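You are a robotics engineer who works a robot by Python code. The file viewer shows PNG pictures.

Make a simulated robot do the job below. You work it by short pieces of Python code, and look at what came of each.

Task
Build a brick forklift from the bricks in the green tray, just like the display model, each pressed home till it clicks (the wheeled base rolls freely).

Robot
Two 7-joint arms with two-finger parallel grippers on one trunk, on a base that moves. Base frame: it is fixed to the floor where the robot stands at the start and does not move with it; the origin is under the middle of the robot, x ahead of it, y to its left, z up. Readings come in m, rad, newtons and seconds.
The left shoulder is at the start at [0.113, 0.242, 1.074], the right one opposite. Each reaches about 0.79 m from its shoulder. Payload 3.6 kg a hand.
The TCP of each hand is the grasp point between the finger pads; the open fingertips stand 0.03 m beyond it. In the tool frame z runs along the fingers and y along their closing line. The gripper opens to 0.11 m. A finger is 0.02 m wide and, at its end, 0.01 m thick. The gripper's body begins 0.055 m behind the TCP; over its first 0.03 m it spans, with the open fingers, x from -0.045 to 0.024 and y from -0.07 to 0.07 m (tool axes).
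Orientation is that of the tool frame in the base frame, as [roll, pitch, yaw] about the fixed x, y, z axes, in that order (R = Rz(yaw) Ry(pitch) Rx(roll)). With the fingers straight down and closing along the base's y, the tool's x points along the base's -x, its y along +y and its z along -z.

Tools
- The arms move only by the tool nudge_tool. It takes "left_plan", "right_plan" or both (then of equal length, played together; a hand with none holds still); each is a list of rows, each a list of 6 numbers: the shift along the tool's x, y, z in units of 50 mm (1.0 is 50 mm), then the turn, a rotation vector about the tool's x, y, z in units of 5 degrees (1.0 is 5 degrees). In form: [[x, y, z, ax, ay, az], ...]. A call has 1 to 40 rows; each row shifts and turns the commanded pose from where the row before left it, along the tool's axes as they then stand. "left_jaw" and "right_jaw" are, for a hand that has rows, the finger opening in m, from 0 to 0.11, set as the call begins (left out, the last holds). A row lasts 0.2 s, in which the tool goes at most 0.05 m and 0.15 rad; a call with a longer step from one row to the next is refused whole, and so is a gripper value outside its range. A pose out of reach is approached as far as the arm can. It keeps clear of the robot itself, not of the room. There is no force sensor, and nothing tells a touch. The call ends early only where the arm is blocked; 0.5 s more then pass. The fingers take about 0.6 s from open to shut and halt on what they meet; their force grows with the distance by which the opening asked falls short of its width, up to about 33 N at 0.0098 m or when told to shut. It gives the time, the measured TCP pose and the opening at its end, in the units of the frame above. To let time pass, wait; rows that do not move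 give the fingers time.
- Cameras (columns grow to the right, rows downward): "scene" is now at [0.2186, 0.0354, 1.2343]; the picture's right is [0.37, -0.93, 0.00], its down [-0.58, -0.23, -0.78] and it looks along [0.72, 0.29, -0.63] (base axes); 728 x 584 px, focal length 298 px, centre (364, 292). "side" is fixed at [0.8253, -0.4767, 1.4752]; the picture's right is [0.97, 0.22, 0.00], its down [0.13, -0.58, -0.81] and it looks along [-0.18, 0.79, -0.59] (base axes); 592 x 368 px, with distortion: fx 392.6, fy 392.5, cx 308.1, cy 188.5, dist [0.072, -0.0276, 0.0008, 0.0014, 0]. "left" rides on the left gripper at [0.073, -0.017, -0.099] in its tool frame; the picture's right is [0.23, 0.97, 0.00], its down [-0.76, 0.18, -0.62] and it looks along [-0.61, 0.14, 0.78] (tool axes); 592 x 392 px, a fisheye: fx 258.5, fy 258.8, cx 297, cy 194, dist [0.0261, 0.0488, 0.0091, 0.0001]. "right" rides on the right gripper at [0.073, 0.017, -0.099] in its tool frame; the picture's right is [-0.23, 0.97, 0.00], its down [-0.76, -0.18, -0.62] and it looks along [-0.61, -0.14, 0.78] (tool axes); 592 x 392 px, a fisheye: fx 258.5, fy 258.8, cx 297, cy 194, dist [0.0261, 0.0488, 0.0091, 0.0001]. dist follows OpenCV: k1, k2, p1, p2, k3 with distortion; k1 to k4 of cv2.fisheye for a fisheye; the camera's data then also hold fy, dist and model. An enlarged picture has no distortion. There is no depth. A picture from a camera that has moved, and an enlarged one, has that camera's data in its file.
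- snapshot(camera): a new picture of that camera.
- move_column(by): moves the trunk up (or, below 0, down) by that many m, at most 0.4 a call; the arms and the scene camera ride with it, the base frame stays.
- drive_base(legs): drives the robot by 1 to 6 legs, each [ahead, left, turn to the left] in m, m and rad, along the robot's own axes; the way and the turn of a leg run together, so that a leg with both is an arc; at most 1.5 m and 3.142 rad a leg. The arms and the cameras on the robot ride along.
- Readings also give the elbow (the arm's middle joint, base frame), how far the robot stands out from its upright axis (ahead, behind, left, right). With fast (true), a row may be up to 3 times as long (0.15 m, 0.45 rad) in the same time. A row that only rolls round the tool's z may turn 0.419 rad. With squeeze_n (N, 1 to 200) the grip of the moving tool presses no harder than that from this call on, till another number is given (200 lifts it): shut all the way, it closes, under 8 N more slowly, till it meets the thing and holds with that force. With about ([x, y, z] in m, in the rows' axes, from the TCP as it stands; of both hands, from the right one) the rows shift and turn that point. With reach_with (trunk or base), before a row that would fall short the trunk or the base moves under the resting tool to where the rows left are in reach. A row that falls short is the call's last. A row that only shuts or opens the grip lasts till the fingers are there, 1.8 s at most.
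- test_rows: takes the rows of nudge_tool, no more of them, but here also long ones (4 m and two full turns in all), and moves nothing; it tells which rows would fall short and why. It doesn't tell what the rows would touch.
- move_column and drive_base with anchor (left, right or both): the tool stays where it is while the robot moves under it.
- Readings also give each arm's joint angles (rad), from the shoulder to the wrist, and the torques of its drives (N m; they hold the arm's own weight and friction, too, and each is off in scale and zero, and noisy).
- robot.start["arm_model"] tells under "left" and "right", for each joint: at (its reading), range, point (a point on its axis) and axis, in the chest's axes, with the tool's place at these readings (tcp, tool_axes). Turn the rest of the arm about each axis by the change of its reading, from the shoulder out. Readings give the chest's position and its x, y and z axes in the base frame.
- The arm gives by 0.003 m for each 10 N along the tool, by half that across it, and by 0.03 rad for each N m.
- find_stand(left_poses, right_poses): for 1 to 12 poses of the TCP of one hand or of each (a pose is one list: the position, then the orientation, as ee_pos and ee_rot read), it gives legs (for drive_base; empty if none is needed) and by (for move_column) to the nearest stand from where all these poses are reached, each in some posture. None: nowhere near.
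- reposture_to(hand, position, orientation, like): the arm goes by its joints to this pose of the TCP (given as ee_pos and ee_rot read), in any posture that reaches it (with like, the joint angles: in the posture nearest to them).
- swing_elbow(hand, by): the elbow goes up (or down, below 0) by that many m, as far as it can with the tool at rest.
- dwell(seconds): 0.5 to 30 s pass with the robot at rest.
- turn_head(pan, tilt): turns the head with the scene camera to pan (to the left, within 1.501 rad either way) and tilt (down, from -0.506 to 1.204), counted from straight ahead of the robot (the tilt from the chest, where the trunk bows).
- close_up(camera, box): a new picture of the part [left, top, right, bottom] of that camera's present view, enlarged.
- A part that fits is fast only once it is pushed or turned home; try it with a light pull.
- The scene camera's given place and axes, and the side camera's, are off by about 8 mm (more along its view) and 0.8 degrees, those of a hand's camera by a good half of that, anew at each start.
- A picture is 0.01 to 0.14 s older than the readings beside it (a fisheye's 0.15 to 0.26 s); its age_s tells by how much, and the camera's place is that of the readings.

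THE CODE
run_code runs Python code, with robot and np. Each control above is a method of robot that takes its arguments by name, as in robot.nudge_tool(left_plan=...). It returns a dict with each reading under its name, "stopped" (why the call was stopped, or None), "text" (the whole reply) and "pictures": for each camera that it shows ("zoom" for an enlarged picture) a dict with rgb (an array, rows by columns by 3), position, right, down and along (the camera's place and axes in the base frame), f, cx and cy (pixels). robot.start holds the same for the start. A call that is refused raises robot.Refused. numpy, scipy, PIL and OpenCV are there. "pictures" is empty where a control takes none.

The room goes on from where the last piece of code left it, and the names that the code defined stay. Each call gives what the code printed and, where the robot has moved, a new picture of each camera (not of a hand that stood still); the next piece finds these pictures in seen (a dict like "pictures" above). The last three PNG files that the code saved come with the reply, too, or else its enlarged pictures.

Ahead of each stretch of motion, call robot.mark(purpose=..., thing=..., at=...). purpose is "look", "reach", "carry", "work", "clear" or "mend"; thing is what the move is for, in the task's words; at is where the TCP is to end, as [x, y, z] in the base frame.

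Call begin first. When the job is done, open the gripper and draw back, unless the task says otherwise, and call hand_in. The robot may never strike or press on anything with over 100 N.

Request:
begin()

```text
The code runs in /workdir/runs/start0.
time_s: 0.0
left_ee_pos: [0.3289, 0.4657, 1.0828]
left_ee_rot: [-3.139, 0.0, -3.139]
left_finger_gap: 0.1099
left_joint angles: [0.73, 2.386, -0.365, 2.023, 2.861, -1.768, 0.616]
left_joint torques: [2.81, 9.0, 4.72, -3.24, -0.15, -0.14, -0.13]
left_elbow: [0.0415, 0.4643, 1.2868]
right_ee_pos: [0.4602, -0.0098, 1.1809]
right_ee_rot: [-3.141, 0.001, 3.141]
right_finger_gap: 0.1099
right_joint angles: [2.623, 0.148, -1.693, 1.304, -1.602, 2.22, -2.744]
right_joint torques: [12.37, 2.99, 4.84, -3.56, 0.04, -0.05, 0.09]
right_elbow: [0.3349, -0.2562, 1.2934]
trunk travel left (down, up): [-0.192, 0.571]
robot x, y, heading: [-0.0016, -0.0051, -0.0]
stands out: [0.516, 0.281, 0.539, 0.325]
chest position: [0.094, -0.0001, 1.0772]
chest axes: [[0.9653, 0.0, -0.2611], [0.0, 1.0, -0.0002], [0.2611, 0.0002, 0.9653]]
head pan, tilt: [0.384, 0.675]
at 0 s; pictures: scene, right, left, side
```

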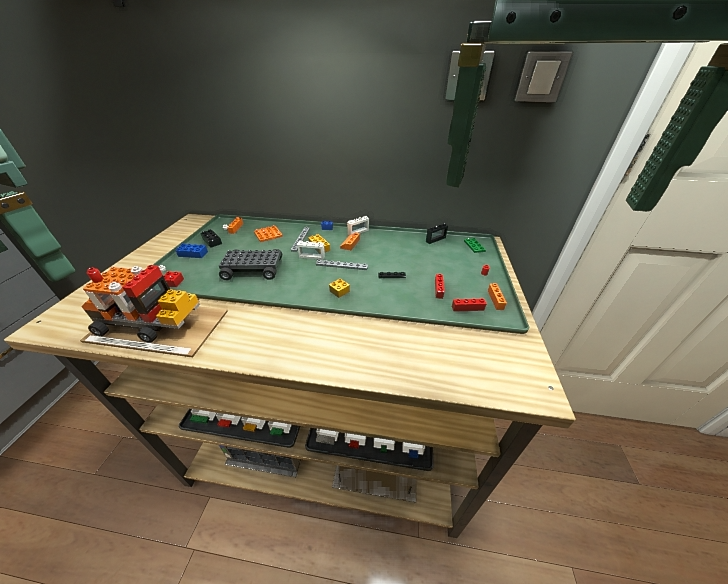

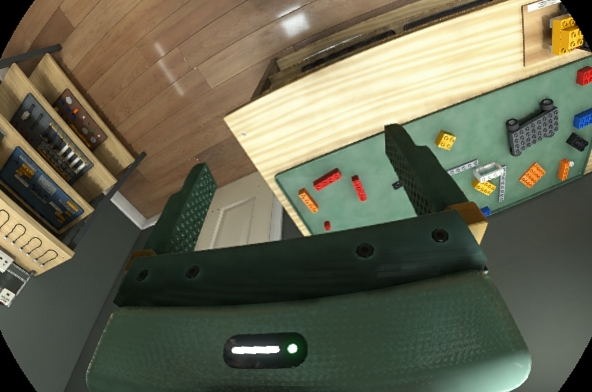

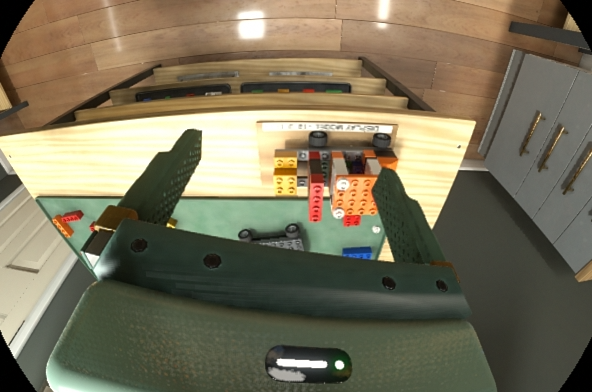

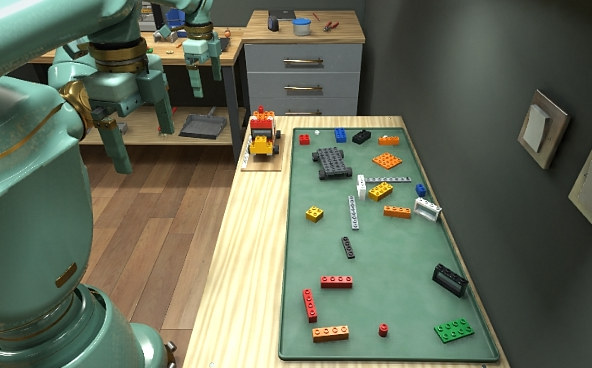

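```python
import os, json
from PIL import Image
print(robot.start.keys())
print(robot.start['arm_model'])
for k,v in robot.start['pictures'].items():
    print(k,{a:(b if a!='rgb' else b.shape) for a,b in v.items()})
r=robot.close_up(camera='scene',box=[70,245,240,365])
r=robot.close_up(camera='side',box=[225,95,315,175])
r=robot.close_up(camera='left',box=[250,110,410,240])
print(r['text'])
```

```text
dict_keys(['stopped', 'text', 'time_s', 'left_ee_pos', 'left_ee_rot', 'left_finger_gap', 'left_joint angles', 'left_joint torques', 'left_elbow', 'right_ee_pos', 'right_ee_rot', 'right_finger_gap', 'right_joint angles', 'right_joint torques', 'right_elbow', 'trunk travel left (down, up)', 'robot x, y, heading', 'stands out', 'chest position', 'chest axes', 'head pan, tilt', 'pictures', 'arm_model'])
{'left': {'at': [0.7292, 2.38517, -0.36442, 2.02249, 2.8599, -1.76784, 0.61558], 'range': [[-1.15192, 2.96706], [-0.40143, 2.56563], [-2.56563, 2.56563], [0.03491, 2.51327], [-2.86234, 2.86234], [-2.86234, 2.86234], [-3.00197, 3.00197]], 'point': [[0.0194, 0.1735, 0.0002], [0.0194, 0.2415, 0.0002], [-0.026, 0.3057, 0.0509], [-0.1068, 0.4632, 0.1822], [-0.0178, 0.4784, 0.2168], [0.175, 0.4654, 0.248], [0.1894, 0.4654, 0.1949]], 'axis': [[0.0, -1.0, -0.0002], [0.7454, -0.0001, 0.6666], [0.4848, -0.6863, -0.5422], [0.1618, 0.6796, -0.7155], [-0.9849, 0.0664, -0.1596], [-0.6125, -0.7079, 0.3517], [-0.2614, -0.0009, 0.9652]], 'slides': [False, False, False, False, False, False, False], 'tcp': [0.2247, 0.4655, 0.0646], 'tool_axes': [[-0.9652, -0.001, -0.2614], [-0.0011, 1.0, 0.0006], [0.2614, 0.0009, -0.9652]]}, 'right': {'at': [2.62358, 0.14818, -1.69314, 1.30376, -1.60274, 2.21954, -2.74418], 'range': [[-1.15192, 2.96706], [-0.40143, 2.56563], [-2.56563, 2.56563], [0.03491, 2.51327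], [-2.86234, 2.86234], [-2.86234, 2.86234], [-3.00197, 3.00197]], 'point': [[0.0194, -0.1739, 0.0001], [0.0194, -0.2419, 0.0001], [0.0652, -0.2557, 0.0806], [0.1773, -0.2594, 0.2702], [0.2174, -0.1875, 0.3208], [0.2764, -0.0097, 0.3779], [0.2908, -0.0097, 0.3248]], 'axis': [[0.0, -1.0, -0.0002], [0.8691, 0.0001, -0.4947], [0.4893, -0.1478, 0.8595], [-0.8537, 0.1206, 0.5067], [0.3014, 0.9078, 0.2916], [-0.1934, 0.7983, -0.5703], [0.2608, 0.0001, -0.9654]], 'slides': [False, False, False, False, False, False, False], 'tcp': [0.326, -0.0097, 0.1945], 'tool_axes': [[-0.9654, -0.0004, -0.2608], [-0.0004, 1.0, -0.0001], [0.2608, 0.0001, -0.9654]]}}
scene {'position': array([0.2186, 0.0354, 1.2343]), 'right': array([ 0.3741, -0.9274,  0.    ]), 'down': array([-0.5803, -0.2341, -0.78  ]), 'along': array([ 0.7234,  0.2919, -0.6257]), 'f': 297.5, 'cx': 364.0, 'cy': 292.0, 'age_s': 0.094, 'rgb': (584, 728, 3)}
right {'position': array([0.3862, 0.0085, 1.2802]), 'right': array([ 0.2273,  0.9738, -0.0014]), 'down': array([ 0.7627, -0.1771,  0.6221]), 'along': array([ 0.6056, -0.1425, -0.7829]), 'f': 258.5, 'cx': 297.0, 'cy': 194.0, 'fy': 258.8, 'dist': array([0.0261, 0.0488, 0.0091, 0.0001]), 'model': 'fisheye', 'age_s': 0.222, 'rgb': (392, 592, 3)}
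left {'position': array([0.2569, 0.449 , 1.1799]), 'right': array([-0.2284,  0.9735,  0.0021]), 'down': array([0.7618, 0.1774, 0.623 ]), 'along': array([ 0.6061,  0.144 , -0.7822]), 'f': 258.5, 'cx': 297.0, 'cy': 194.0, 'fy': 258.8, 'dist': array([0.0261, 0.0488, 0.0091, 0.0001]), 'model': 'fisheye', 'age_s': 0.176, 'rgb': (392, 592, 3)}
side {'position': array([ 0.8253, -0.4767,  1.4752]), 'right': array([0.975 , 0.2222, 0.    ]), 'down': array([ 0.1315, -0.5769, -0.8062]), 'along': array([-0.1792,  0.786 , -0.5917]), 'f': 392.6, 'cx': 308.1, 'cy': 188.5, 'fy': 392.5, 'dist': array([ 0.072 , -0.0276,  0.0008,  0.0014,  0.    ]), 'model': 'radial', 'age_s': 0.111, 'rgb': (368, 592, 3)}
3.42 times; it has an f, cx and cy of its own
at 0 s; pictures: 002_zoom.png, 003_zoom.png, 004_zoom.png
```

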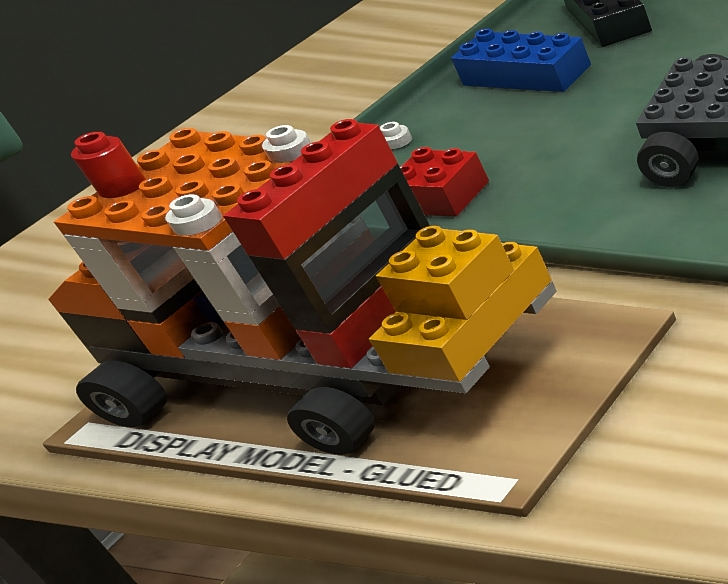

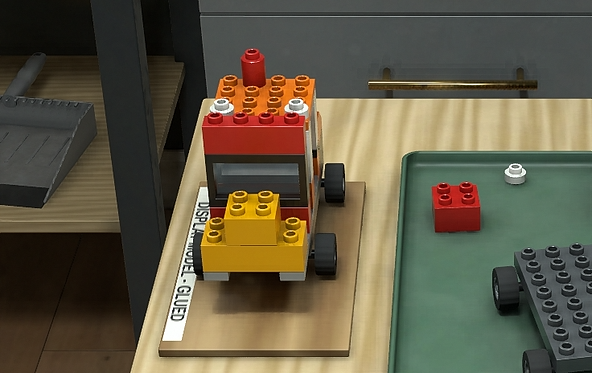

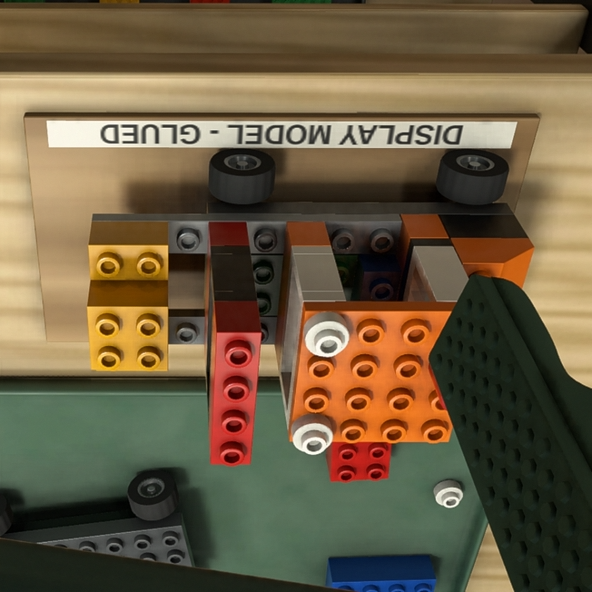

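```python
r1=robot.close_up(camera='side',box=[285,115,435,215])
r2=robot.close_up(camera='side',box=[290,170,460,270])
r3=robot.close_up(camera='side',box=[280,255,500,365])
print(r1['pictures'].keys())
print({a:(b if a!='rgb' else b.shape) for a,b in r1['pictures']['zoom'].items()})
```

```text
dict_keys(['zoom'])
{'position': array([ 0.8253, -0.4767,  1.4752]), 'right': array([0.975 , 0.2222, 0.    ]), 'down': array([ 0.1315, -0.5769, -0.8062]), 'along': array([-0.1792,  0.786 , -0.5917]), 'f': 1466.3, 'cx': 104.1, 'cy': 274.0, 'age_s': 0.111, 'rgb': (373, 592, 3)}
at 0 s; pictures: 005_zoom.png, 006_zoom.png, 007_zoom.png
```

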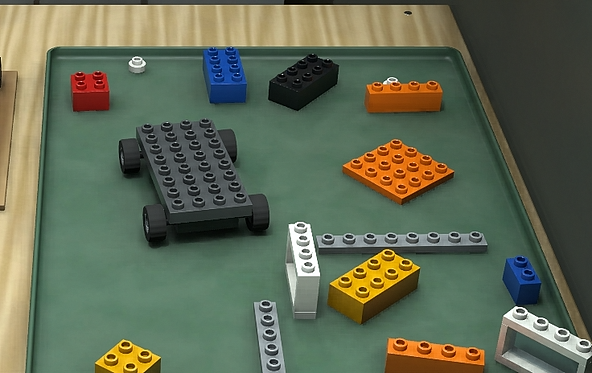

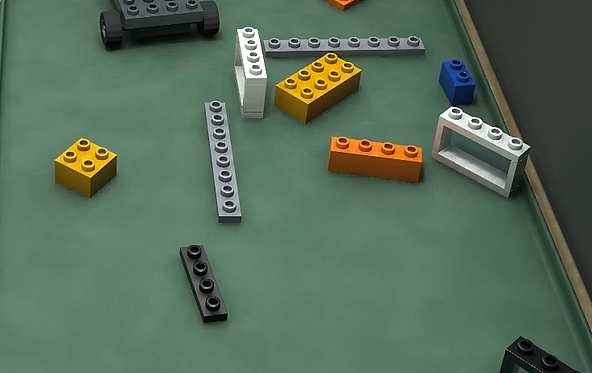

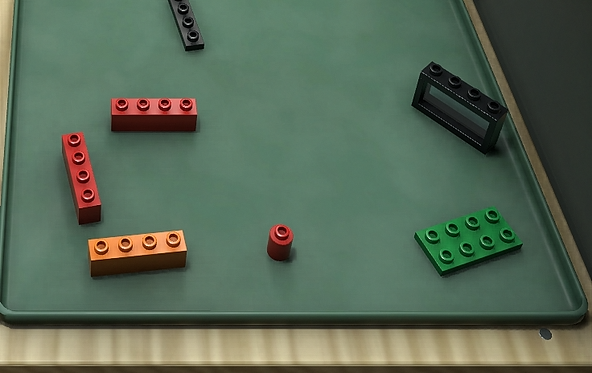

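```python
s1=robot.close_up(camera='scene',box=[160,200,295,300])
s2=robot.close_up(camera='scene',box=[280,200,415,305])
s3=robot.close_up(camera='scene',box=[400,205,535,320])
```

```text
at 0 s; pictures: 008_zoom.png, 009_zoom.png, 010_zoom.png
```

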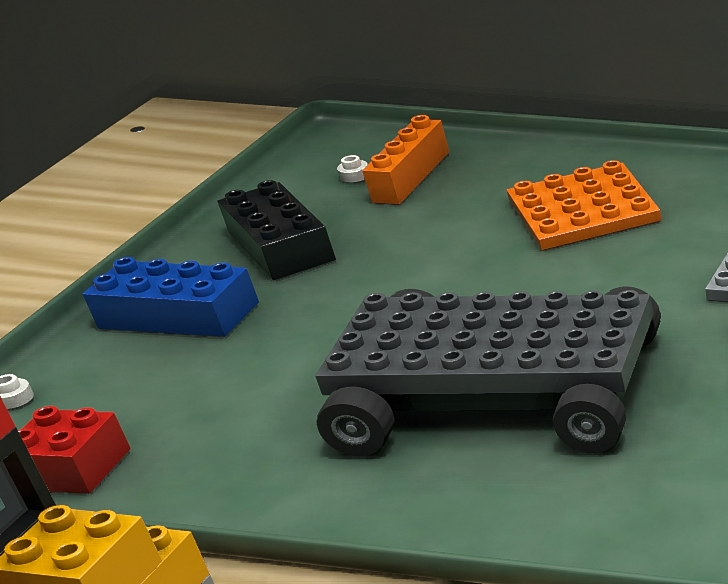

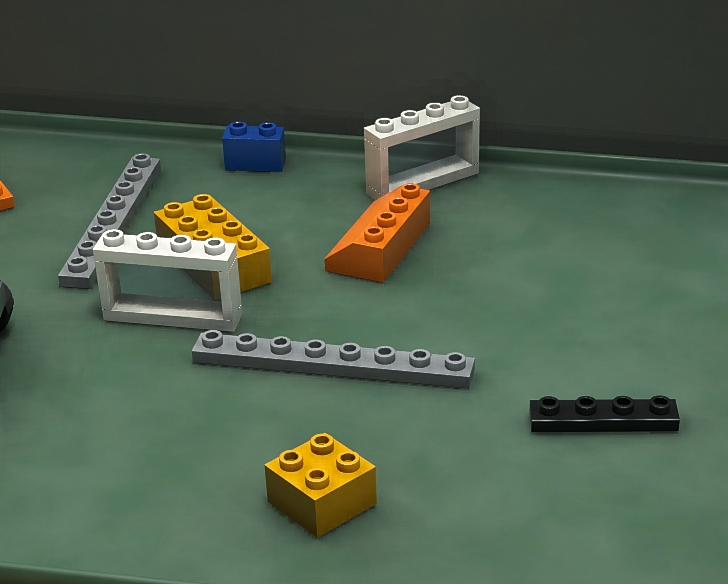

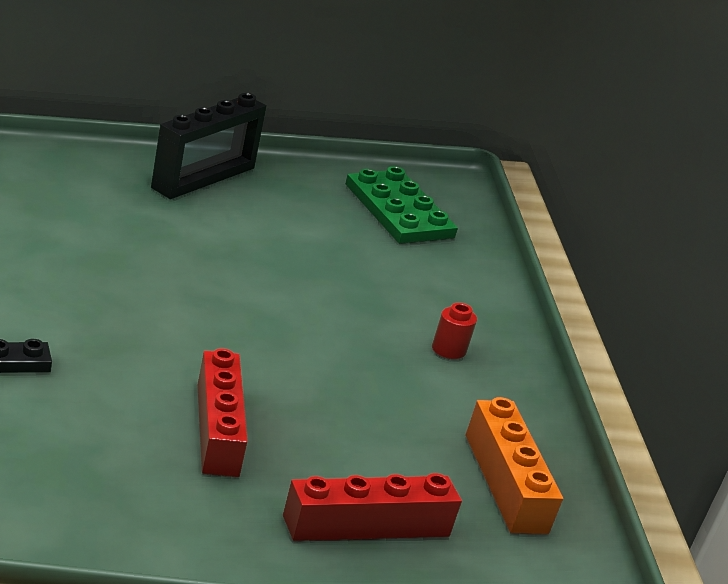

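```python
m1=robot.close_up(camera='left',box=[325,135,400,210])
m2=robot.close_up(camera='scene',box=[75,260,185,348])
m3=robot.close_up(camera='side',box=[232,100,302,165])
```

```text
at 0 s; pictures: 011_zoom.png, 012_zoom.png, 013_zoom.png
```

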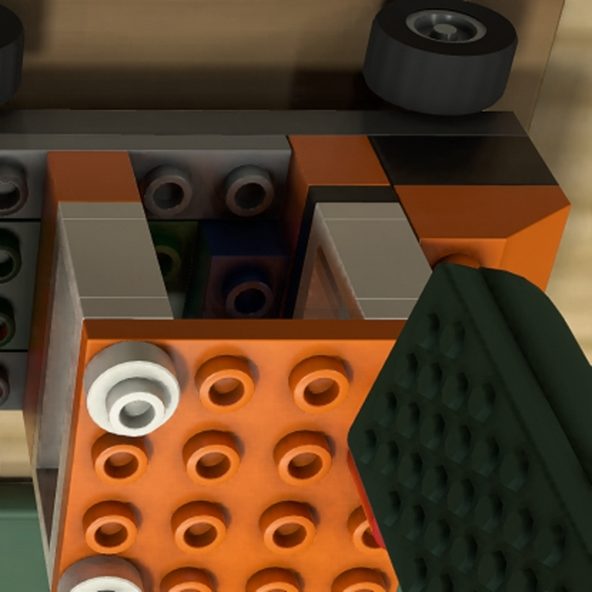

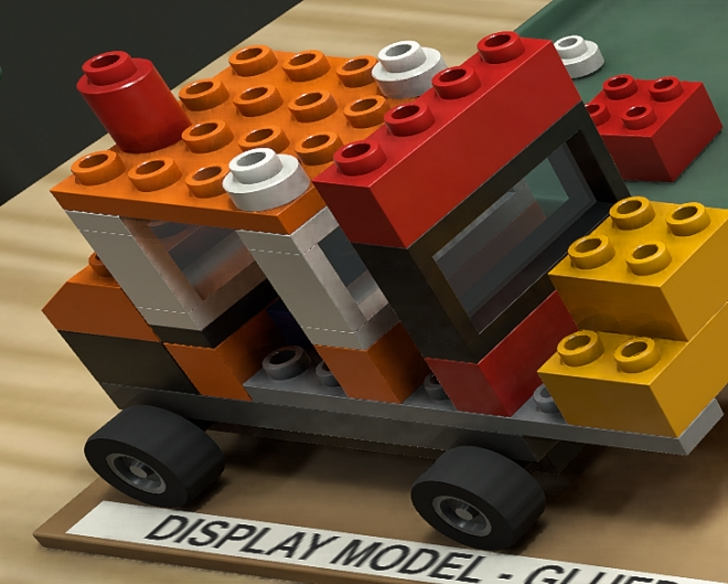

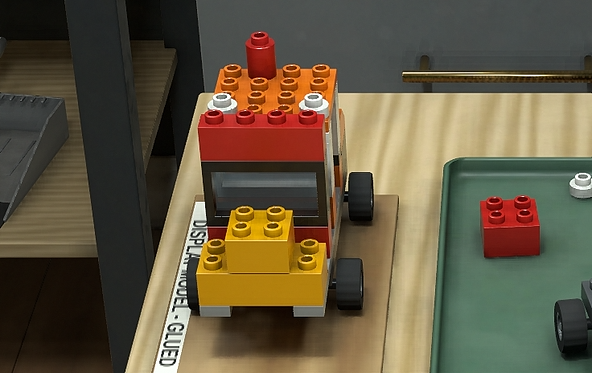

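```python
m4=robot.close_up(camera='right',box=[512,0,592,80])
m5=robot.close_up(camera='right',box=[430,80,592,220])
m6=robot.close_up(camera='right',box=[280,150,420,250])
```

```text
at 0 s; pictures: 014_zoom.png, 015_zoom.png, 016_zoom.png
```

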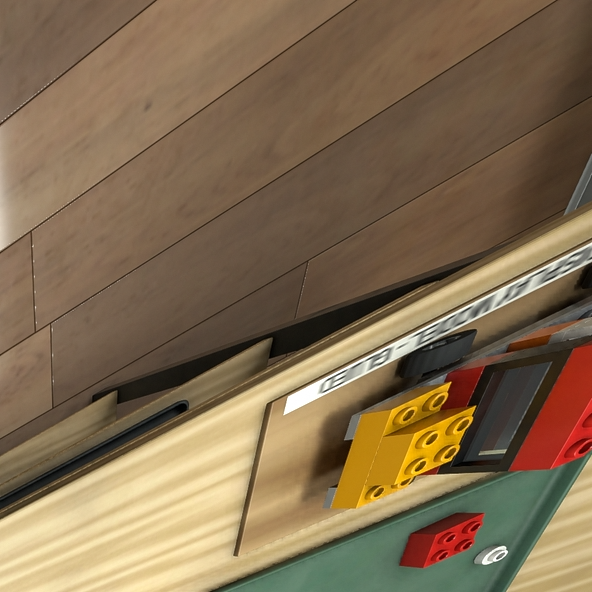

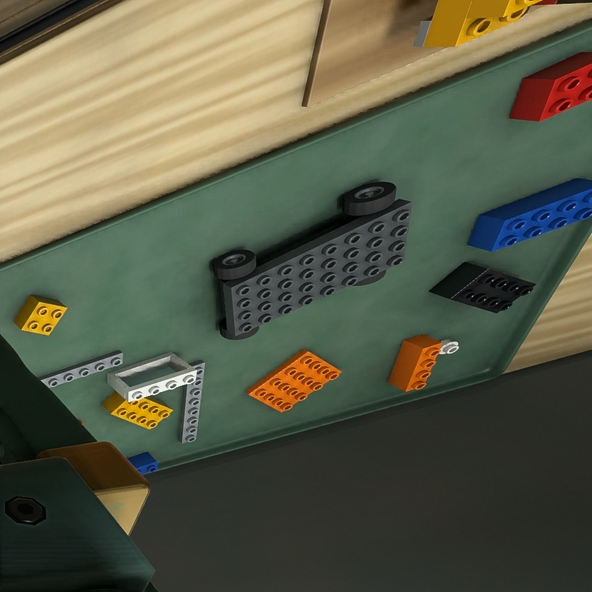

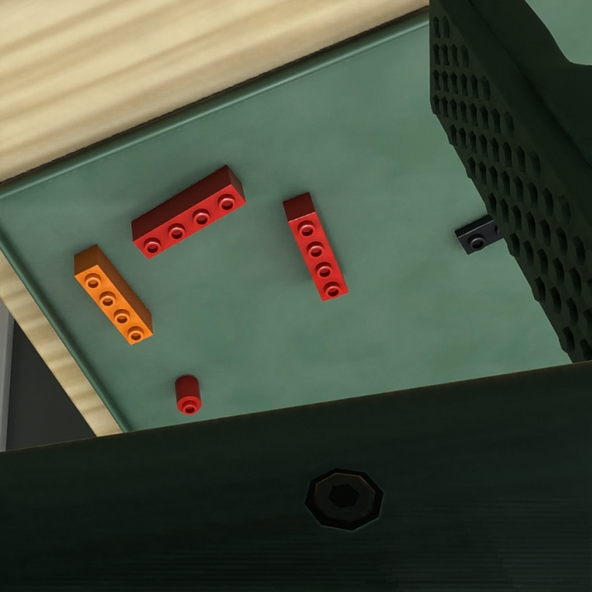

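```python
lib = r'''
import numpy as np, cv2, pickle
from scipy.spatial.transform import Rotation as Rot
from scipy.optimize import least_squares
from PIL import Image, ImageDraw
def camR(p):  # columns right, down, along
    M=np.array([p['right'],p['down'],p['along']],float).T
    U,_,Vt=np.linalg.svd(M); return U@Vt
def ray(p,uv):
    d=np.array([(uv[0]-p['cx'])/p['f'],(uv[1]-p['cy'])/p['f'],1.]); d=camR(p)@d
    return np.array(p['position'],float),d/np.linalg.norm(d)
def proj(p,X):
    Y=(np.atleast_2d(X)-p['position'])@camR(p)
    return np.c_[p['cx']+p['f']*Y[:,0]/Y[:,2],p['cy']+p['f']*Y[:,1]/Y[:,2]]
def tri(obs):
    A=np.zeros((3,3));b=np.zeros(3)
    for p,uv in obs:
        o,d=ray(p,uv);M=np.eye(3)-np.outer(d,d);A+=M;b+=M@o
    X=np.linalg.solve(A,b)
    return X,[float(np.linalg.norm(np.cross(X-ray(p,uv)[0],ray(p,uv)[1]))) for p,uv in obs]
def onz(p,uv,z):
    o,d=ray(p,uv); return o+d*(z-o[2])/d[2]
def eul(e): return Rot.from_euler('xyz',e).as_matrix()
def Rz(a): return Rot.from_euler('z',a).as_matrix()
def rv(v): return Rot.from_rotvec(v).as_matrix()
'''
open('lib0.py','w').write(lib); exec(lib)
np.set_printoptions(precision=4,suppress=True,linewidth=150)
Z=lambda r:r['pictures']['zoom']
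R1,R2,R3,S1,S2,S3,M1,M2,M3,M4,M5,M6=[Z(x) for x in (r1,r2,r3,s1,s2,s3,m1,m2,m3,m4,m5,m6)]
ML=Z(r)
for nm,p in dict(M1=M1,M5=M5,S1=S1,ML=ML).items(): print(nm,{a:(b if a!='rgb' else b.shape) for a,b in p.items()})
# base corner studs
for o in [[(R1,(148,124)),(S1,(337,357)),(M5,(404,215))],[(R1,(207,121)),(S1,(375,298)),(M5,(398,260))],[(R1,(177,201)),(S1,(605,354)),(M5,(243,291))],[(R1,(240,196)),(S1,(628,294)),(M5,(245,328))]]:
    print(tri(o))
print('red 1x4');print(tri([(R3,(121,103)),(S3,(227,421)),(M6,(307,230))]),tri([(R3,(186,102)),(S3,(223,354)),(M6,(333,291))]))
print('model red top');print(tri([(M2,(359,151)),(M3,(215,114)),(ML,(238,353))]),tri([(M2,(500,41)),(M3,(307,113)),(ML,(232,455))]))
```

```text
M1 {'position': array([0.2569, 0.449 , 1.1799]), 'right': array([-0.2284,  0.9735,  0.0021]), 'down': array([0.7618, 0.1774, 0.623 ]), 'along': array([ 0.6061,  0.144 , -0.7822]), 'f': 1869.7, 'cx': -203.2, 'cy': 462.5, 'age_s': 0.176, 'rgb': (592, 592, 3)}
M5 {'position': array([0.3862, 0.0085, 1.2802]), 'right': array([ 0.2273,  0.9738, -0.0014]), 'down': array([ 0.7627, -0.1771,  0.6221]), 'along': array([ 0.6056, -0.1425, -0.7829]), 'f': 473.7, 'cx': -265.4, 'cy': 425.7, 'age_s': 0.222, 'rgb': (592, 592, 3)}
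S1 {'position': array([0.2186, 0.0354, 1.2343]), 'right': array([ 0.3741, -0.9274,  0.    ]), 'down': array([-0.5803, -0.2341, -0.78  ]), 'along': array([ 0.7234,  0.2919, -0.6257]), 'f': 1604.3, 'cx': 1100.1, 'cy': 518.5, 'age_s': 0.094, 'rgb': (584, 728, 3)}
ML {'position': array([0.2569, 0.449 , 1.1799]), 'right': array([-0.2284,  0.9735,  0.0021]), 'down': array([0.7618, 0.1774, 0.623 ]), 'along': array([ 0.6061,  0.144 , -0.7822]), 'f': 884.9, 'cx': 167.7, 'cy': 369.0, 'age_s': 0.176, 'rgb': (592, 592, 3)}
(array([0.6266, 0.5446, 0.8593]), [0.005038087215258934, 0.005485598704618879, 0.010373672204927398])
(array([0.6723, 0.5657, 0.857 ]), [0.004234628879778399, 0.006121983070850819, 0.010189723170896347])
(array([0.6707, 0.4396, 0.8592]), [0.0038650046174494, 0.006491023490942356, 0.010105529377615873])
(array([0.716 , 0.4597, 0.8579]), [0.0035979557517159338, 0.007355679780225382, 0.010675508290242292])
red 1x4
(array([0.7347, 0.0654, 0.8436]), [0.001686983025736042, 0.007951968905396206, 0.00830926337008213]) (array([0.7823, 0.0765, 0.8433]), [0.0020357004551802495, 0.007769488550774491, 0.009032140519235463])
model red top
(array([0.428 , 0.5162, 0.9504]), [0.003094164269974488, 0.0037459915783510643, 0.0052379354485255275]) (array([0.4742, 0.5273, 0.9501]), [0.0031415188737527588, 0.0036317729203537586, 0.005549710648039724])
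at 0 s; pictures: none, as the robot has not moved
```

```python
lib1 = r'''
from scipy.ndimage import map_coordinates, gaussian_filter
DIM=dict(P=0.016,H=0.0064,rs=0.0048,ri=0.0030,hs=0.0034,gap=0.0002,deck=0.0085,rr=0.0078)
# kind: (nx, ny, plates, shape)
KIND=dict(b24=(4,2,3,'box'),b14=(4,1,3,'box'),b22=(2,2,3,'box'),b12=(2,1,3,'box'),p18=(8,1,1,'box'),p14=(4,1,1,'box'),
 p24=(4,2,1,'box'),p44=(4,4,1,'box'),win=(4,1,6,'box'),slope=(4,2,3,'slope'),rp=(1,1,1,'round'),rb=(1,1,3,'round'),base=(8,4,0,'base'))
def height(kind,D=None):
    D=D or DIM
    return KIND[kind][2]*D['H']
def studs(kind,D=None):
    D=D or DIM
    nx,ny,h,sh=KIND[kind];P=D['P']
    js=range(ny) if sh!='slope' else [1]
    return np.array([[(i-(nx-1)/2)*P,(j-(ny-1)/2)*P,h*D['H']] for j in js for i in range(nx)])
def geom(kind,D=None,nc=14,step=0.004):
    """edge samples (pts,tangents,tag) in the local frame: origin at bottom centre (base: deck top centre)"""
    D=D or DIM
    nx,ny,h,sh=KIND[kind];P=D['P'];H=h*D['H']
    a=nx*P/2-D['gap'];b=ny*P/2-D['gap'];pts=[];tg=[];tag=[]
    def line(p,q,n,t=0):
        p=np.array(p,float);q=np.array(q,float);d=(q-p)/np.linalg.norm(q-p)
        for s in (np.arange(n)+.5)/n*0.9+0.05: pts.append(p+(q-p)*s);tg.append(d);tag.append(t)
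    def circ(c,r,n,t):
        for th in (np.arange(n)+.5)/n*2*np.pi:
            pts.append(np.array(c)+[r*np.cos(th),r*np.sin(th),0]);tg.append([-np.sin(th),np.cos(th),0]);tag.append(t)
    k=int(round(0.016/step))
    if sh in('box','base'):
        z0=0 if sh=='box' else -D['deck']
        for z,t in((z0,3),(H,0)):
            for s in(-1,1):
                line([-a,s*b,z],[a,s*b,z],nx*k,t);line([s*a,-b,z],[s*a,b,z],ny*k,t)
        for s in(-1,1):
            for u in(-1,1): line([s*a,u*b,z0],[s*a,u*b,H],max(2,int(h*1.5)))
    elif sh=='slope':
        lip=D.get('lip',0.0034)
        line([-a,b,H],[a,b,H],nx*k);line([-a,0,H],[a,0,H],nx*k);line([-a,-b,lip],[a,-b,lip],nx*k)
        for s in(-1,1):
            line([-a,s*b,0],[a,s*b,0],nx*k,3);line([s*a,-b,0],[s*a,b,0],ny*k,3);line([s*a,0,H],[s*a,b,H],k)
            line([s*a,0,H],[s*a,-b,lip],k);line([s*a,b,0],[s*a,b,H],4)
    elif sh=='round':
        circ([0,0,H],D['rr'],nc*2,0);circ([0,0,0],D['rr'],nc*2,3)
    for s in studs(kind,D):
        circ(s+[0,0,D['hs']],D['rs'],nc,1);circ(s+[0,0,D['hs']],D['ri'],nc,2)
    return np.array(pts),np.array(tg,float),np.array(tag)
def prims(kind,D=None):
    D=D or DIM
    nx,ny,h,sh=KIND[kind];P=D['P'];H=h*D['H'];a=nx*P/2-D['gap'];b=ny*P/2-D['gap']
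    out=[]
    hs=lambda z0,z1:[([1,0,0],a),([-1,0,0],a),([0,1,0],b),([0,-1,0],b),([0,0,1],z1),([0,0,-1],-z0)]
    if sh=='box': out.append(('h',hs(0,H)))
    if sh=='base':
        out.append(('h',hs(-D['deck'],0)))
    if sh=='slope':
        lip=D.get('lip',0.0034);n=np.array([0,-(H-lip),b]);n/=np.linalg.norm(n)
        out.append(('h',hs(0,H)+[(n,n[2]*H)]))
    if sh=='round': out.append(('c',(0,0,0,H,D['rr'])))
    for s in studs(kind,D): out.append(('c',(s[0],s[1],s[2],s[2]+D['hs'],D['rs'])))
    return out
def hit(pr,O,Dr,tmax):
    """rays from the points O towards the camera (unit Dr)"""
    t0=np.full(len(O),0.0004);t1=tmax.copy()
    if pr[0]=='h': pl=pr[1]
    else:
        x,y,z0,z1,r=pr[1];pl=[([0,0,1],z1),([0,0,-1],-z0)]
        ox=O[:,0]-x;oy=O[:,1]-y;A=Dr[:,0]**2+Dr[:,1]**2+1e-12;B=ox*Dr[:,0]+oy*Dr[:,1];C=ox*ox+oy*oy-(r-5e-5)**2
        dis=B*B-A*C;sq=np.sqrt(np.maximum(dis,0))
        t0=np.maximum(t0,(-B-sq)/A);t1=np.minimum(t1,(-B+sq)/A);t1[dis<0]=-1
    for n,d in pl:
        n=np.array(n,float);den=Dr@n;den[np.abs(den)<1e-9]=1e-9;t=(d-5e-5-O@n)/den
        t1=np.where(den>0,np.minimum(t1,t),t1);t0=np.where(den<0,np.maximum(t0,t),t0)
    return t1>t0
def T(R=None,t=(0,0,0)):
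    M=np.eye(4)
    if R is not None:M[:3,:3]=R
    M[:3,3]=t;return M
def Tp(x,y,z,a): return T(Rz(a),(x,y,z))
def T6(v): return T(rv(v[3:6]),v[:3])
def ap(M,X): return np.asarray(X)@M[:3,:3].T+M[:3,3]
inv=np.linalg.inv
def camT(p): return T(camR(p),p['position'])
def pj(p,C,X):
    Y=(np.atleast_2d(X)-C[:3,3])@C[:3,:3]
    return np.c_[p['cx']+p['f']*Y[:,0]/Y[:,2],p['cy']+p['f']*Y[:,1]/Y[:,2]]
def visible(X,cam,items,D=None):
    V=cam-X;L=np.linalg.norm(V,axis=1);V=V/L[:,None];ok=np.ones(len(X),bool)
    for kind,M in items:
        Mi=inv(M);O=ap(Mi,X);Dr=V@M[:3,:3]
        if isinstance(kind,str):
            rad=np.hypot(*KIND[kind][:2])*0.008+0.04;PR=prims(kind,D)
        else: rad=1;PR=kind
        near=ok&(np.linalg.norm(np.cross(O,Dr),axis=1)<rad)
        if not near.any(): continue
        idx=np.where(near)[0]
        for pr in PR:
            ok[idx[hit(pr,O[idx],Dr[idx],L[idx])]]=False
    return ok
def prep(p,sig=0.8):
    if '_g' not in p:
        im=p['rgb'].astype(np.float32)/255
        p['_g']=[gaussian_filter(im[...,c]**0.7,sig) for c in range(3)]
    return p['_g']
def search(p,uv,nrm,R,sigw=None,thr=0.008):
    G=prep(p);s=np.arange(-R-1,R+1.01,0.5);tg=np.c_[-nrm[:,1],nrm[:,0]]
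    prof=0
    for o in(-1,0,1):
        Q=uv[:,None,:]+s[None,:,None]*nrm[:,None,:]+o*tg[:,None,:]
        prof=prof+np.stack([map_coordinates(g,[Q[...,1]-OFF,Q[...,0]-OFF],order=1,mode='nearest') for g in G],-1)/3
    g=np.linalg.norm(prof[:,2:]-prof[:,:-2],axis=-1);ss=s[1:-1]
    pk=np.zeros_like(g,bool);pk[:,1:-1]=(g[:,1:-1]>=g[:,:-2])&(g[:,1:-1]>g[:,2:])
    sc=np.sqrt(g)*pk*np.exp(-0.5*(ss/(sigw or R*0.7))**2)
    k=np.clip(sc.argmax(1),1,len(ss)-2);i=np.arange(len(uv))
    a,b,c=g[i,k-1],g[i,k],g[i,k+1];d=np.clip(0.5*(a-c)/np.minimum(a-2*b+c,-1e-9),-1,1)
    return ss[k]+0.5*d,np.where((sc.max(1)>0)&(b>thr),np.minimum(b/0.04,1),0)
OFF=0.0
def fit(views,scene_fn,cam_fn,x0,prior,radii=(6,4,3,2,2),use=None,occ_fn=None,dim_fn=None,extra=None,tags=(0,1,2,3),verbose=False,sigpx=1.0):
    """views: list of pictures; scene_fn(x,i)->{name:(kind,T)}; cam_fn(x,i)->T; prior(x)->residuals"""
    x=np.array(x0,float);cache={}
    def G(kind,D):
        key=(kind,tuple(D.values()))
        if key not in cache: cache[key]=geom(kind,D)
        return cache[key]
    for R in radii:
        D=dim_fn(x) if dim_fn else DIM;corr=[]
        for i,p in enumerate(views):
            sc=scene_fn(x,i);C=cam_fn(x,i);h,w=p['rgb'].shape[:2]
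            items=list(sc.values())+(occ_fn(x,i) if occ_fn else [])
            for nm,(kind,M) in sc.items():
                if use is not None and nm not in (use(i) if callable(use) else use): continue
                pts,tg,tag=G(kind,D);X=ap(M,pts)
                if ((X-C[:3,3])@C[:3,2]).min()<0.02: continue
                uv=pj(p,C,X)
                ok=(uv[:,0]>4)&(uv[:,0]<w-5)&(uv[:,1]>4)&(uv[:,1]<h-5)&np.isin(tag,tags)
                if 'mask' in p and ok.any():
                    ii=np.where(ok)[0];ok[ii]=p['mask'][uv[ii,1].astype(int),uv[ii,0].astype(int)]
                if ok.sum()<5: continue
                idx=np.where(ok)[0];idx=idx[visible(X[idx],C[:3,3],items,D)]
                if len(idx)<5: continue
                t2=pj(p,C,X[idx]+1e-4*tg[idx]@M[:3,:3].T)-uv[idx];t2/=np.linalg.norm(t2,axis=1)[:,None]+1e-12
                n=np.c_[t2[:,1],-t2[:,0]];d,wt=search(p,uv[idx],n,R);k=wt>0
                if k.sum()<3: continue
                corr.append((i,nm,kind,idx[k],n[k],((uv[idx]+n*d[:,None])*n).sum(1)[k],np.sqrt(wt[k])))
        def raw(x):
            D=dim_fn(x) if dim_fn else DIM;out=[];last=-1
            for i,nm,kind,idx,n,c,wt in corr:
                if i!=last: sc=scene_fn(x,i);C=cam_fn(x,i);last=i
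                out.append((pj(views[i],C,ap(sc[nm][1],G(kind,D)[0][idx]))*n).sum(1)-c)
            return out
        W=np.concatenate([c[6] for c in corr])
        def full(x):
            return np.concatenate(raw(x)),np.concatenate([prior(x)]+([extra(x)] if extra else []))
        r0,p0=full(x);J=np.zeros((len(r0),len(x)));Jp=np.zeros((len(p0),len(x)))
        for j in range(len(x)):
            y=x.copy();y[j]+=1e-6;r1,p1=full(y);J[:,j]=(r1-r0)/1e-6;Jp[:,j]=(p1-p0)/1e-6
        dx=np.zeros(len(x));c=max(R/3,0.6)
        for it in range(8):
            r=r0+J@dx;w=W**2/(1+(r/c)**2)/sigpx**2
            A=J.T@(J*w[:,None])+Jp.T@Jp;dx=-np.linalg.solve(A+1e-6*np.eye(len(x)),J.T@(w*r0)+Jp.T@p0)
        x=x+dx
        if verbose: print(R,len(r0),np.median(np.abs(r0+J@dx)))
    rr=raw(x);fit.stats={(c[0],c[1]):(len(r),float(np.median(np.abs(r)))) for c,r in zip(corr,rr)}
    fit.cov=inv(A+1e-6*np.eye(len(x)));fit.med=float(np.median(np.abs(np.concatenate(rr))))
    return x
def overlay(p,C,sc,name=None,occ=[],D=None,scale=1,col=(0,255,255)):
    im=cv2.resize(np.ascontiguousarray(p['rgb']),None,fx=scale,fy=scale,interpolation=cv2.INTER_CUBIC);items=list(sc.values())+occ
    for nm,(kind,M) in sc.items():
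        pts,tg,tag=geom(kind,D,nc=16,step=0.002);X=ap(M,pts)
        if ((X-C[:3,3])@C[:3,2]).min()<0.02: continue
        uv=pj(p,C,X)
        ok=(uv[:,0]>0)&(uv[:,0]<p['rgb'].shape[1]-1)&(uv[:,1]>0)&(uv[:,1]<p['rgb'].shape[0]-1)
        if not ok.any(): continue
        idx=np.where(ok)[0];idx=idx[visible(X[idx],C[:3,3],items,D)]
        for u,v in (uv[idx]-OFF+0.5)*scale-0.5: cv2.circle(im,(int(u*16),int(v*16)),10,col,-1,cv2.LINE_AA,4)
    if name: Image.fromarray(im).save(name)
    return im
'''
open('lib1.py','w').write(lib1); exec(lib1)
# clicked stud tops: part -> kind, list of (view, stud grid index (i,j), uv)
CL=dict(
 base=('base',[('S1',(0,0),(337,357)),('S1',(7,0),(605,354)),('S1',(0,3),(375,298)),('S1',(7,3),(628,294)),('R1',(0,0),(148,124)),('R1',(0,3),(207,121)),('R1',(7,0),(177,201)),('R1',(7,3),(240,196)),('M5',(0,0),(404,215)),('M5',(0,3),(398,260)),('M5',(7,0),(243,291)),('M5',(7,3),(245,328))]),
 blue24=('b24',[('S1',(0,0),(106,281)),('S1',(3,0),(202,286)),('S1',(0,1),(125,263)),('S1',(3,1),(221,269)),('R1',(0,0),(213,50)),('R1',(3,1),(236,77))]),
 black24=('b24',[('S1',(0,0),(236,194)),('S1',(0,1),(267,185)),('S1',(3,0),(270,229)),('S1',(3,1),(301,219))]),
 orA=('b14',[('S1',(0,0),(381,158)),('S1',(3,0),(420,119)),('R1',(0,0),(377,86)),('R1',(3,0),(432,84))]),
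 rpB=('rp',[('S1',(0,0),(350,161)),('R1',(0,0),(391,79))]),
 rpA=('rp',[('S1',(0,0),(8,381)),('R1',(0,0),(137,60)),('ML',(0,0),(449,494))]),
 roof=('p44',[('S1',(0,3),(523,186)),('S1',(3,3),(612,165)),('S1',(3,0),(640,201)),('S1',(0,0),(548,224)),('R1',(0,3),(396,143)),('R1',(3,3),(442,167)),('R1',(3,0),(402,191)),('R1',(0,0),(356,164))]),
 red22=('b22',[('S1',(0,1),(48,413)),('S1',(1,1),(84,415)),('S1',(1,0),(62,437)),('R1',(0,0),(81,75)),('R1',(1,1),(98,85)),('ML',(1,1),(346,474)),('ML',(0,1),(378,474))]),
 greyA=('p18',[('S2',(0,0),(77,264)),('S2',(7,0),(141,159)),('R1',(0,0),(329,237)),('R1',(7,0),(476,235))]),
 winA=('win',[('S2',(0,0),(113,236)),('S2',(3,0),(215,244)),('R1',(0,0),(301,227)),('R1',(3,0),(308,267))]),
 yel24=('b24',[('R1',(0,0),(356,291)),('R1',(3,0),(406,263)),('R1',(3,1),(389,253)),('R1',(0,1),(340,280))]),
 blue12=('b12',[('S2',(0,0),(238,126)),('S2',(1,0),(267,127)),('R1',(0,0),(519,259)),('R1',(1,0),(527,271))]),
 winB=('win',[('S2',(0,0),(384,123)),('S2',(3,0),(459,100)),('R2',(0,0),(455,111)),('R2',(3,0),(516,142))]),
 slope=('slope',[('S2',(3,1),(374,231)),('S2',(0,1),(410,188)),('R2',(3,1),(342,141)),('R2',(0,1),(412,150))]),
 greyB=('p18',[('S2',(0,0),(211,336)),('S2',(7,0),(455,359)),('R2',(0,0),(216,104)),('R2',(7,0),(229,206))]),
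 blackp=('p14',[('S2',(0,0),(548,403)),('S2',(3,0),(660,402)),('R2',(0,0),(194,250)),('R2',(3,0),(213,302))]),
 yel22=('b22',[('S2',(0,1),(322,440)),('S2',(1,1),(348,459)),('S2',(1,0),(316,475)),('S2',(0,0),(290,458))]),
 winK=('win',[('S3',(0,0),(182,119)),('S3',(3,0),(247,97)),('R3',(0,0),(436,67)),('R3',(3,0),(495,106))]),
 green=('p24',[('S3',(0,0),(409,219)),('S3',(3,0),(368,174)),('S3',(0,-1),(438,215)),('S3',(3,-1),(395,171))]),
 rb=('rb',[('S3',(0,0),(460,310)),('R3',(0,0),(282,231)),('M6',(0,0),(189,407))]),
 redA=('b14',[('S3',(0,0),(227,421)),('S3',(3,0),(223,354)),('R3',(0,0),(121,103)),('R3',(3,0),(186,102)),('M6',(0,0),(307,230)),('M6',(3,0),(333,291))]),
 redB=('b14',[('S3',(0,0),(317,485)),('S3',(3,0),(437,482)),('R3',(0,0),(74,139)),('R3',(3,0),(87,194)),('M6',(0,0),(226,203)),('M6',(3,0),(152,246))]),
 orB=('b14',[('S3',(0,0),(538,479)),('S3',(3,0),(502,405)),('R3',(0,0),(101,245)),('R3',(3,0),(174,238)),('M6',(0,0),(93,282)),('M6',(3,0),(135,335))]),
)
CL['green']=('p24',[('S3',(0,1),(409,219)),('S3',(3,1),(368,174)),('S3',(0,0),(438,215)),('S3',(3,0),(395,171))])
VW=dict(R1=R1,R2=R2,R3=R3,S1=S1,S2=S2,S3=S3,M1=M1,M2=M2,M3=M3,M4=M4,M5=M5,M6=M6,ML=ML)
CAMOF=dict(R1=0,R2=0,R3=0,M3=0,S1=1,S2=1,S3=1,M2=1,M1=2,ML=2,M4=3,M5=3,M6=3)
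def sloc(kind,ij):
    nx,ny,h,sh=KIND[kind];return np.array([(ij[0]-(nx-1)/2)*.016,(ij[1]-(ny-1)/2)*.016,h*.0064+.0034])
# display model: local x forward (rear row 0), y to its left; origin deck top centre
def slot(kind,r0,c0,lev,across):
    nx,ny,h,sh=KIND[kind];P=DIM['P']
    lr,lc=(ny,nx) if across else (nx,ny)
    return Tp((r0+lr/2-4)*P,(c0+lc/2-2)*P,lev*DIM['H'],-np.pi/2 if across else 0)
PLAN=dict(black24=('b24',0,0,0,1),slope=('slope',0,0,3,1),orA=('b14',2,0,0,1),blackp=('p14',2,0,3,1),winA=('win',2,0,4,1),
 greyA=('p18',3,0,0,0),greyB=('p18',3,3,0,0),orB=('b14',5,0,1,1),winB=('win',5,0,4,1),roof=('p44',2,0,10,0),
 redA=('b14',7,0,1,1),winK=('win',7,0,4,1),redB=('b14',7,0,10,1),yel24=('b24',9,0,1,1),yel22=('b22',9,1,4,0),
 rpA=('rp',5,0,11,0),rpB=('rp',5,3,11,0),rb=('rb',2,1,11,0))
def mloc(r,c,lev): return np.array([(r-3.5)*.016,(c-1.5)*.016,lev*.0064+.0034])
MC=[('M2',(7,0,13),(359,151)),('M2',(7,3,13),(500,41)),('M3',(7,0,13),(215,114)),('M3',(7,3,13),(307,113)),('ML',(7,0,13),(238,353)),('ML',(7,3,13),(232,455)),
 ('M2',(10,0,4),(633,349)),('M2',(9,0,4),(579,342)),('ML',(10,0,4),(108,264)),('ML',(9,0,4),(148,264)),('M3',(10,0,4),(213,261)),('M3',(10,3,4),(310,260)),
 ('M2',(2,0,11),(94,162)),('M3',(2,0,11),(232,69)),('M3',(2,3,11),(321,68)),('ML',(2,3,11),(438,433)),('M1',(3,0,1),(249,191)),('M1',(4,0,1),(169,191)),('M2',(2,1,14),(107,63)),('M3',(2,1,14),(260,36)),('M4',(10,0,4),(406,417))]
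names=list(CL)
x0=np.zeros(24+2+4+3*len(names));x0[24]=0.825;x0[25]=0.03;x0[26:30]=[0.44,0.56,0.86,-1.33]
for k,n in enumerate(names):
    kind,ob=CL[n];zz=0.825+(0.03 if kind=='base' else 0)
    A=np.array([sloc(kind,o[1]) for o in ob]);B=np.array([onz(VW[o[0]],o[2],zz+A[0,2]) for o in ob])
    a=A[:,:2]-A[:,:2].mean(0);b=B[:,:2]-B[:,:2].mean(0)
    th=np.arctan2((a[:,0]*b[:,1]-a[:,1]*b[:,0]).sum(),(a*b).sum()) if np.abs(a).sum()>0 else 0
    x0[30+3*k:33+3*k]=[*(B.mean(0)-Rz(th)@A.mean(0))[:2],th]
def camx(x,v): c=CAMOF[v];return camT(VW[v])@T6(x[6*c:6*c+6])
def partT(x,k):
    return Tp(x[30+3*k],x[31+3*k],x[24]+(x[25] if names[k]=='base' else 0),x[32+3*k])
SG=np.concatenate([[.005,.005,.008,.009,.009,.009]]*2+[[.003,.003,.004,.005,.005,.005]]*2)
def res(x):
    o=[x[:24]/SG,(x[32::3]-x0[32::3])*0.01]
    for k,n in enumerate(names):
        for v,ij,uv in CL[n][1]: o.append((pj(VW[v],camx(x,v),ap(partT(x,k),sloc(CL[n][0],ij)))[0]-uv)/1.5)
    for v,rc,uv in MC: o.append((pj(VW[v],camx(x,v),ap(Tp(*x[26:30]),mloc(*rc)))[0]-uv)/1.5)
    return np.concatenate(o)
so=least_squares(res,x0,loss='soft_l1',x_scale=0.01);xa=so.x
print(xa[:24].reshape(4,6),xa[24:30],np.median(np.abs(so.fun)),np.abs(so.fun).max())
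for k,n in enumerate(names): print(n,xa[30+3*k:32+3*k],np.degrees(xa[32+3*k]).round(1))
print(so.fun[-2*len(MC):].reshape(-1,2).round(1).tolist())
```

```text
[[-0.0002  0.0048  0.0165 -0.0014 -0.0027  0.0007]
 [ 0.0065  0.007   0.0022 -0.0014  0.0029 -0.0004]
 [ 0.0003  0.0003 -0.0031 -0.0007 -0.0023  0.0004]
 [ 0.0018  0.0016 -0.002  -0.008   0.0004  0.0001]] [ 0.8208  0.0331  0.441   0.5747  0.8554 -1.3441] 0.22234475015261523 3.463443369731825
base [0.6706 0.4947] -66.8
blue24 [0.6667 0.6813] -74.7
black24 [0.7376 0.6862] -116.9
orA [0.8244 0.6774] 16.1
rpB [0.8122 0.7061] 0.0
rpA [0.5854 0.6925] 0.0
roof [0.8279 0.5663] -37.4
red22 [0.558  0.6265] -73.4
greyA [0.8368 0.4645] 14.5
winA [0.7696 0.3906] -77.1
yel24 [0.8194 0.3966] 50.1
blue12 [0.9238 0.4273] -70.4
winB [0.9385 0.3337] -32.3
slope [0.8676 0.3282] -178.5
greyB [0.7611 0.3037] -77.6
blackp [0.766  0.1773] -67.1
yel22 [0.6698 0.2657] -115.2
winK [0.9782 0.1163] -34.8
green [0.9814 0.0133] 32.1
rb [ 0.8577 -0.0217] -0.0
redA [0.7579 0.0669] 12.9
redB [ 0.7169 -0.0005] -65.8
orB [ 0.7666 -0.0511] 19.1
[[-1.0, 0.1], [-0.7, -0.1], [-0.6, 0.1], [1.0, 0.6], [0.5, 0.7], [0.0, -0.0], [2.4, 0.0], [0.5, 0.2], [-0.3, 0.5], [0.1, 0.5], [0.1, -0.5], [-1.4, 0.0], [1.0, -0.1], [0.5, -0.2], [0.4, 0.3], [-1.3, -0.6], [1.1, -0.4], [-0.3, -0.4], [-0.3, -0.6], [-0.2, -0.2], [-0.0, -0.8]]
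at 0 s; pictures: none, as the robot has not moved
```

```python
import time
vn=list(VW);vs=[VW[v] for v in vn]
DK=['H','rs','ri','hs','gap','deck','rr','lip'];DIM['lip']=0.0034
nd=len(xa);xb0=np.r_[xa,[DIM[k] for k in DK]]
def dimf(x):
    D=dict(DIM);D.update({k:float(x[nd+i]) for i,k in enumerate(DK)});return D
def modelparts(M,D,plan=None):
    out={'m_base':('base',M)}
    for n,(kind,r0,c0,lev,ac) in (plan or PLAN).items():
        S=slot(kind,r0,c0,lev,ac);S[2,3]=lev*D['H'];out['m_'+n]=(kind,M@S)
    return out
def scenef(x,i):
    sc={n:(CL[n][0],partT(x,k)) for k,n in enumerate(names)}
    sc.update(modelparts(Tp(*x[26:30]),dimf(x)));return sc
def priorf(x): return np.r_[x[:24]/SG,(x[24:]-xb0[24:])/np.r_[np.full(nd-24,0.05),np.full(len(DK),0.002)]]
t=time.time()
xb=fit(vs,scenef,lambda x,i:camx(x,vn[i]),xb0,priorf,radii=(5,3,2,2),dim_fn=dimf,verbose=True)
print(time.time()-t,xb[:24].reshape(4,6),xb[24:30],{k:round(v*1000,2) for k,v in dimf(xb).items()})
for v in ['M2','ML','S1']: overlay(VW[v],camx(xb,v),scenef(xb,0),f'ov_{v}.png',D=dimf(xb),scale=1.6)
```

```text
5 25813 0.5780689042087042
3 25681 0.372843930953626
2 25348 0.2870731089799826
2 25199 0.27270595555287014
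32.80758333206177 [[ 0.0011  0.0035  0.0111 -0.0032 -0.0012 -0.0007]
 [ 0.0058  0.0066  0.0021  0.0005  0.0059 -0.0007]
 [ 0.0007 -0.0005 -0.0034 -0.0049 -0.0031  0.0011]
 [ 0.0018  0.0026 -0.0027 -0.0104 -0.0013  0.0004]] [ 0.8209  0.032   0.4427  0.5752  0.8551 -1.3462] {'P': 16.0, 'H': 6.38, 'rs': 4.61, 'ri': 2.75, 'hs': 4.15, 'gap': 0.29, 'deck': 10.08, 'rr': 7.73, 'lip': 6.96}
at 0 s; pictures: ov_M2.png, ov_ML.png, ov_S1.png
```

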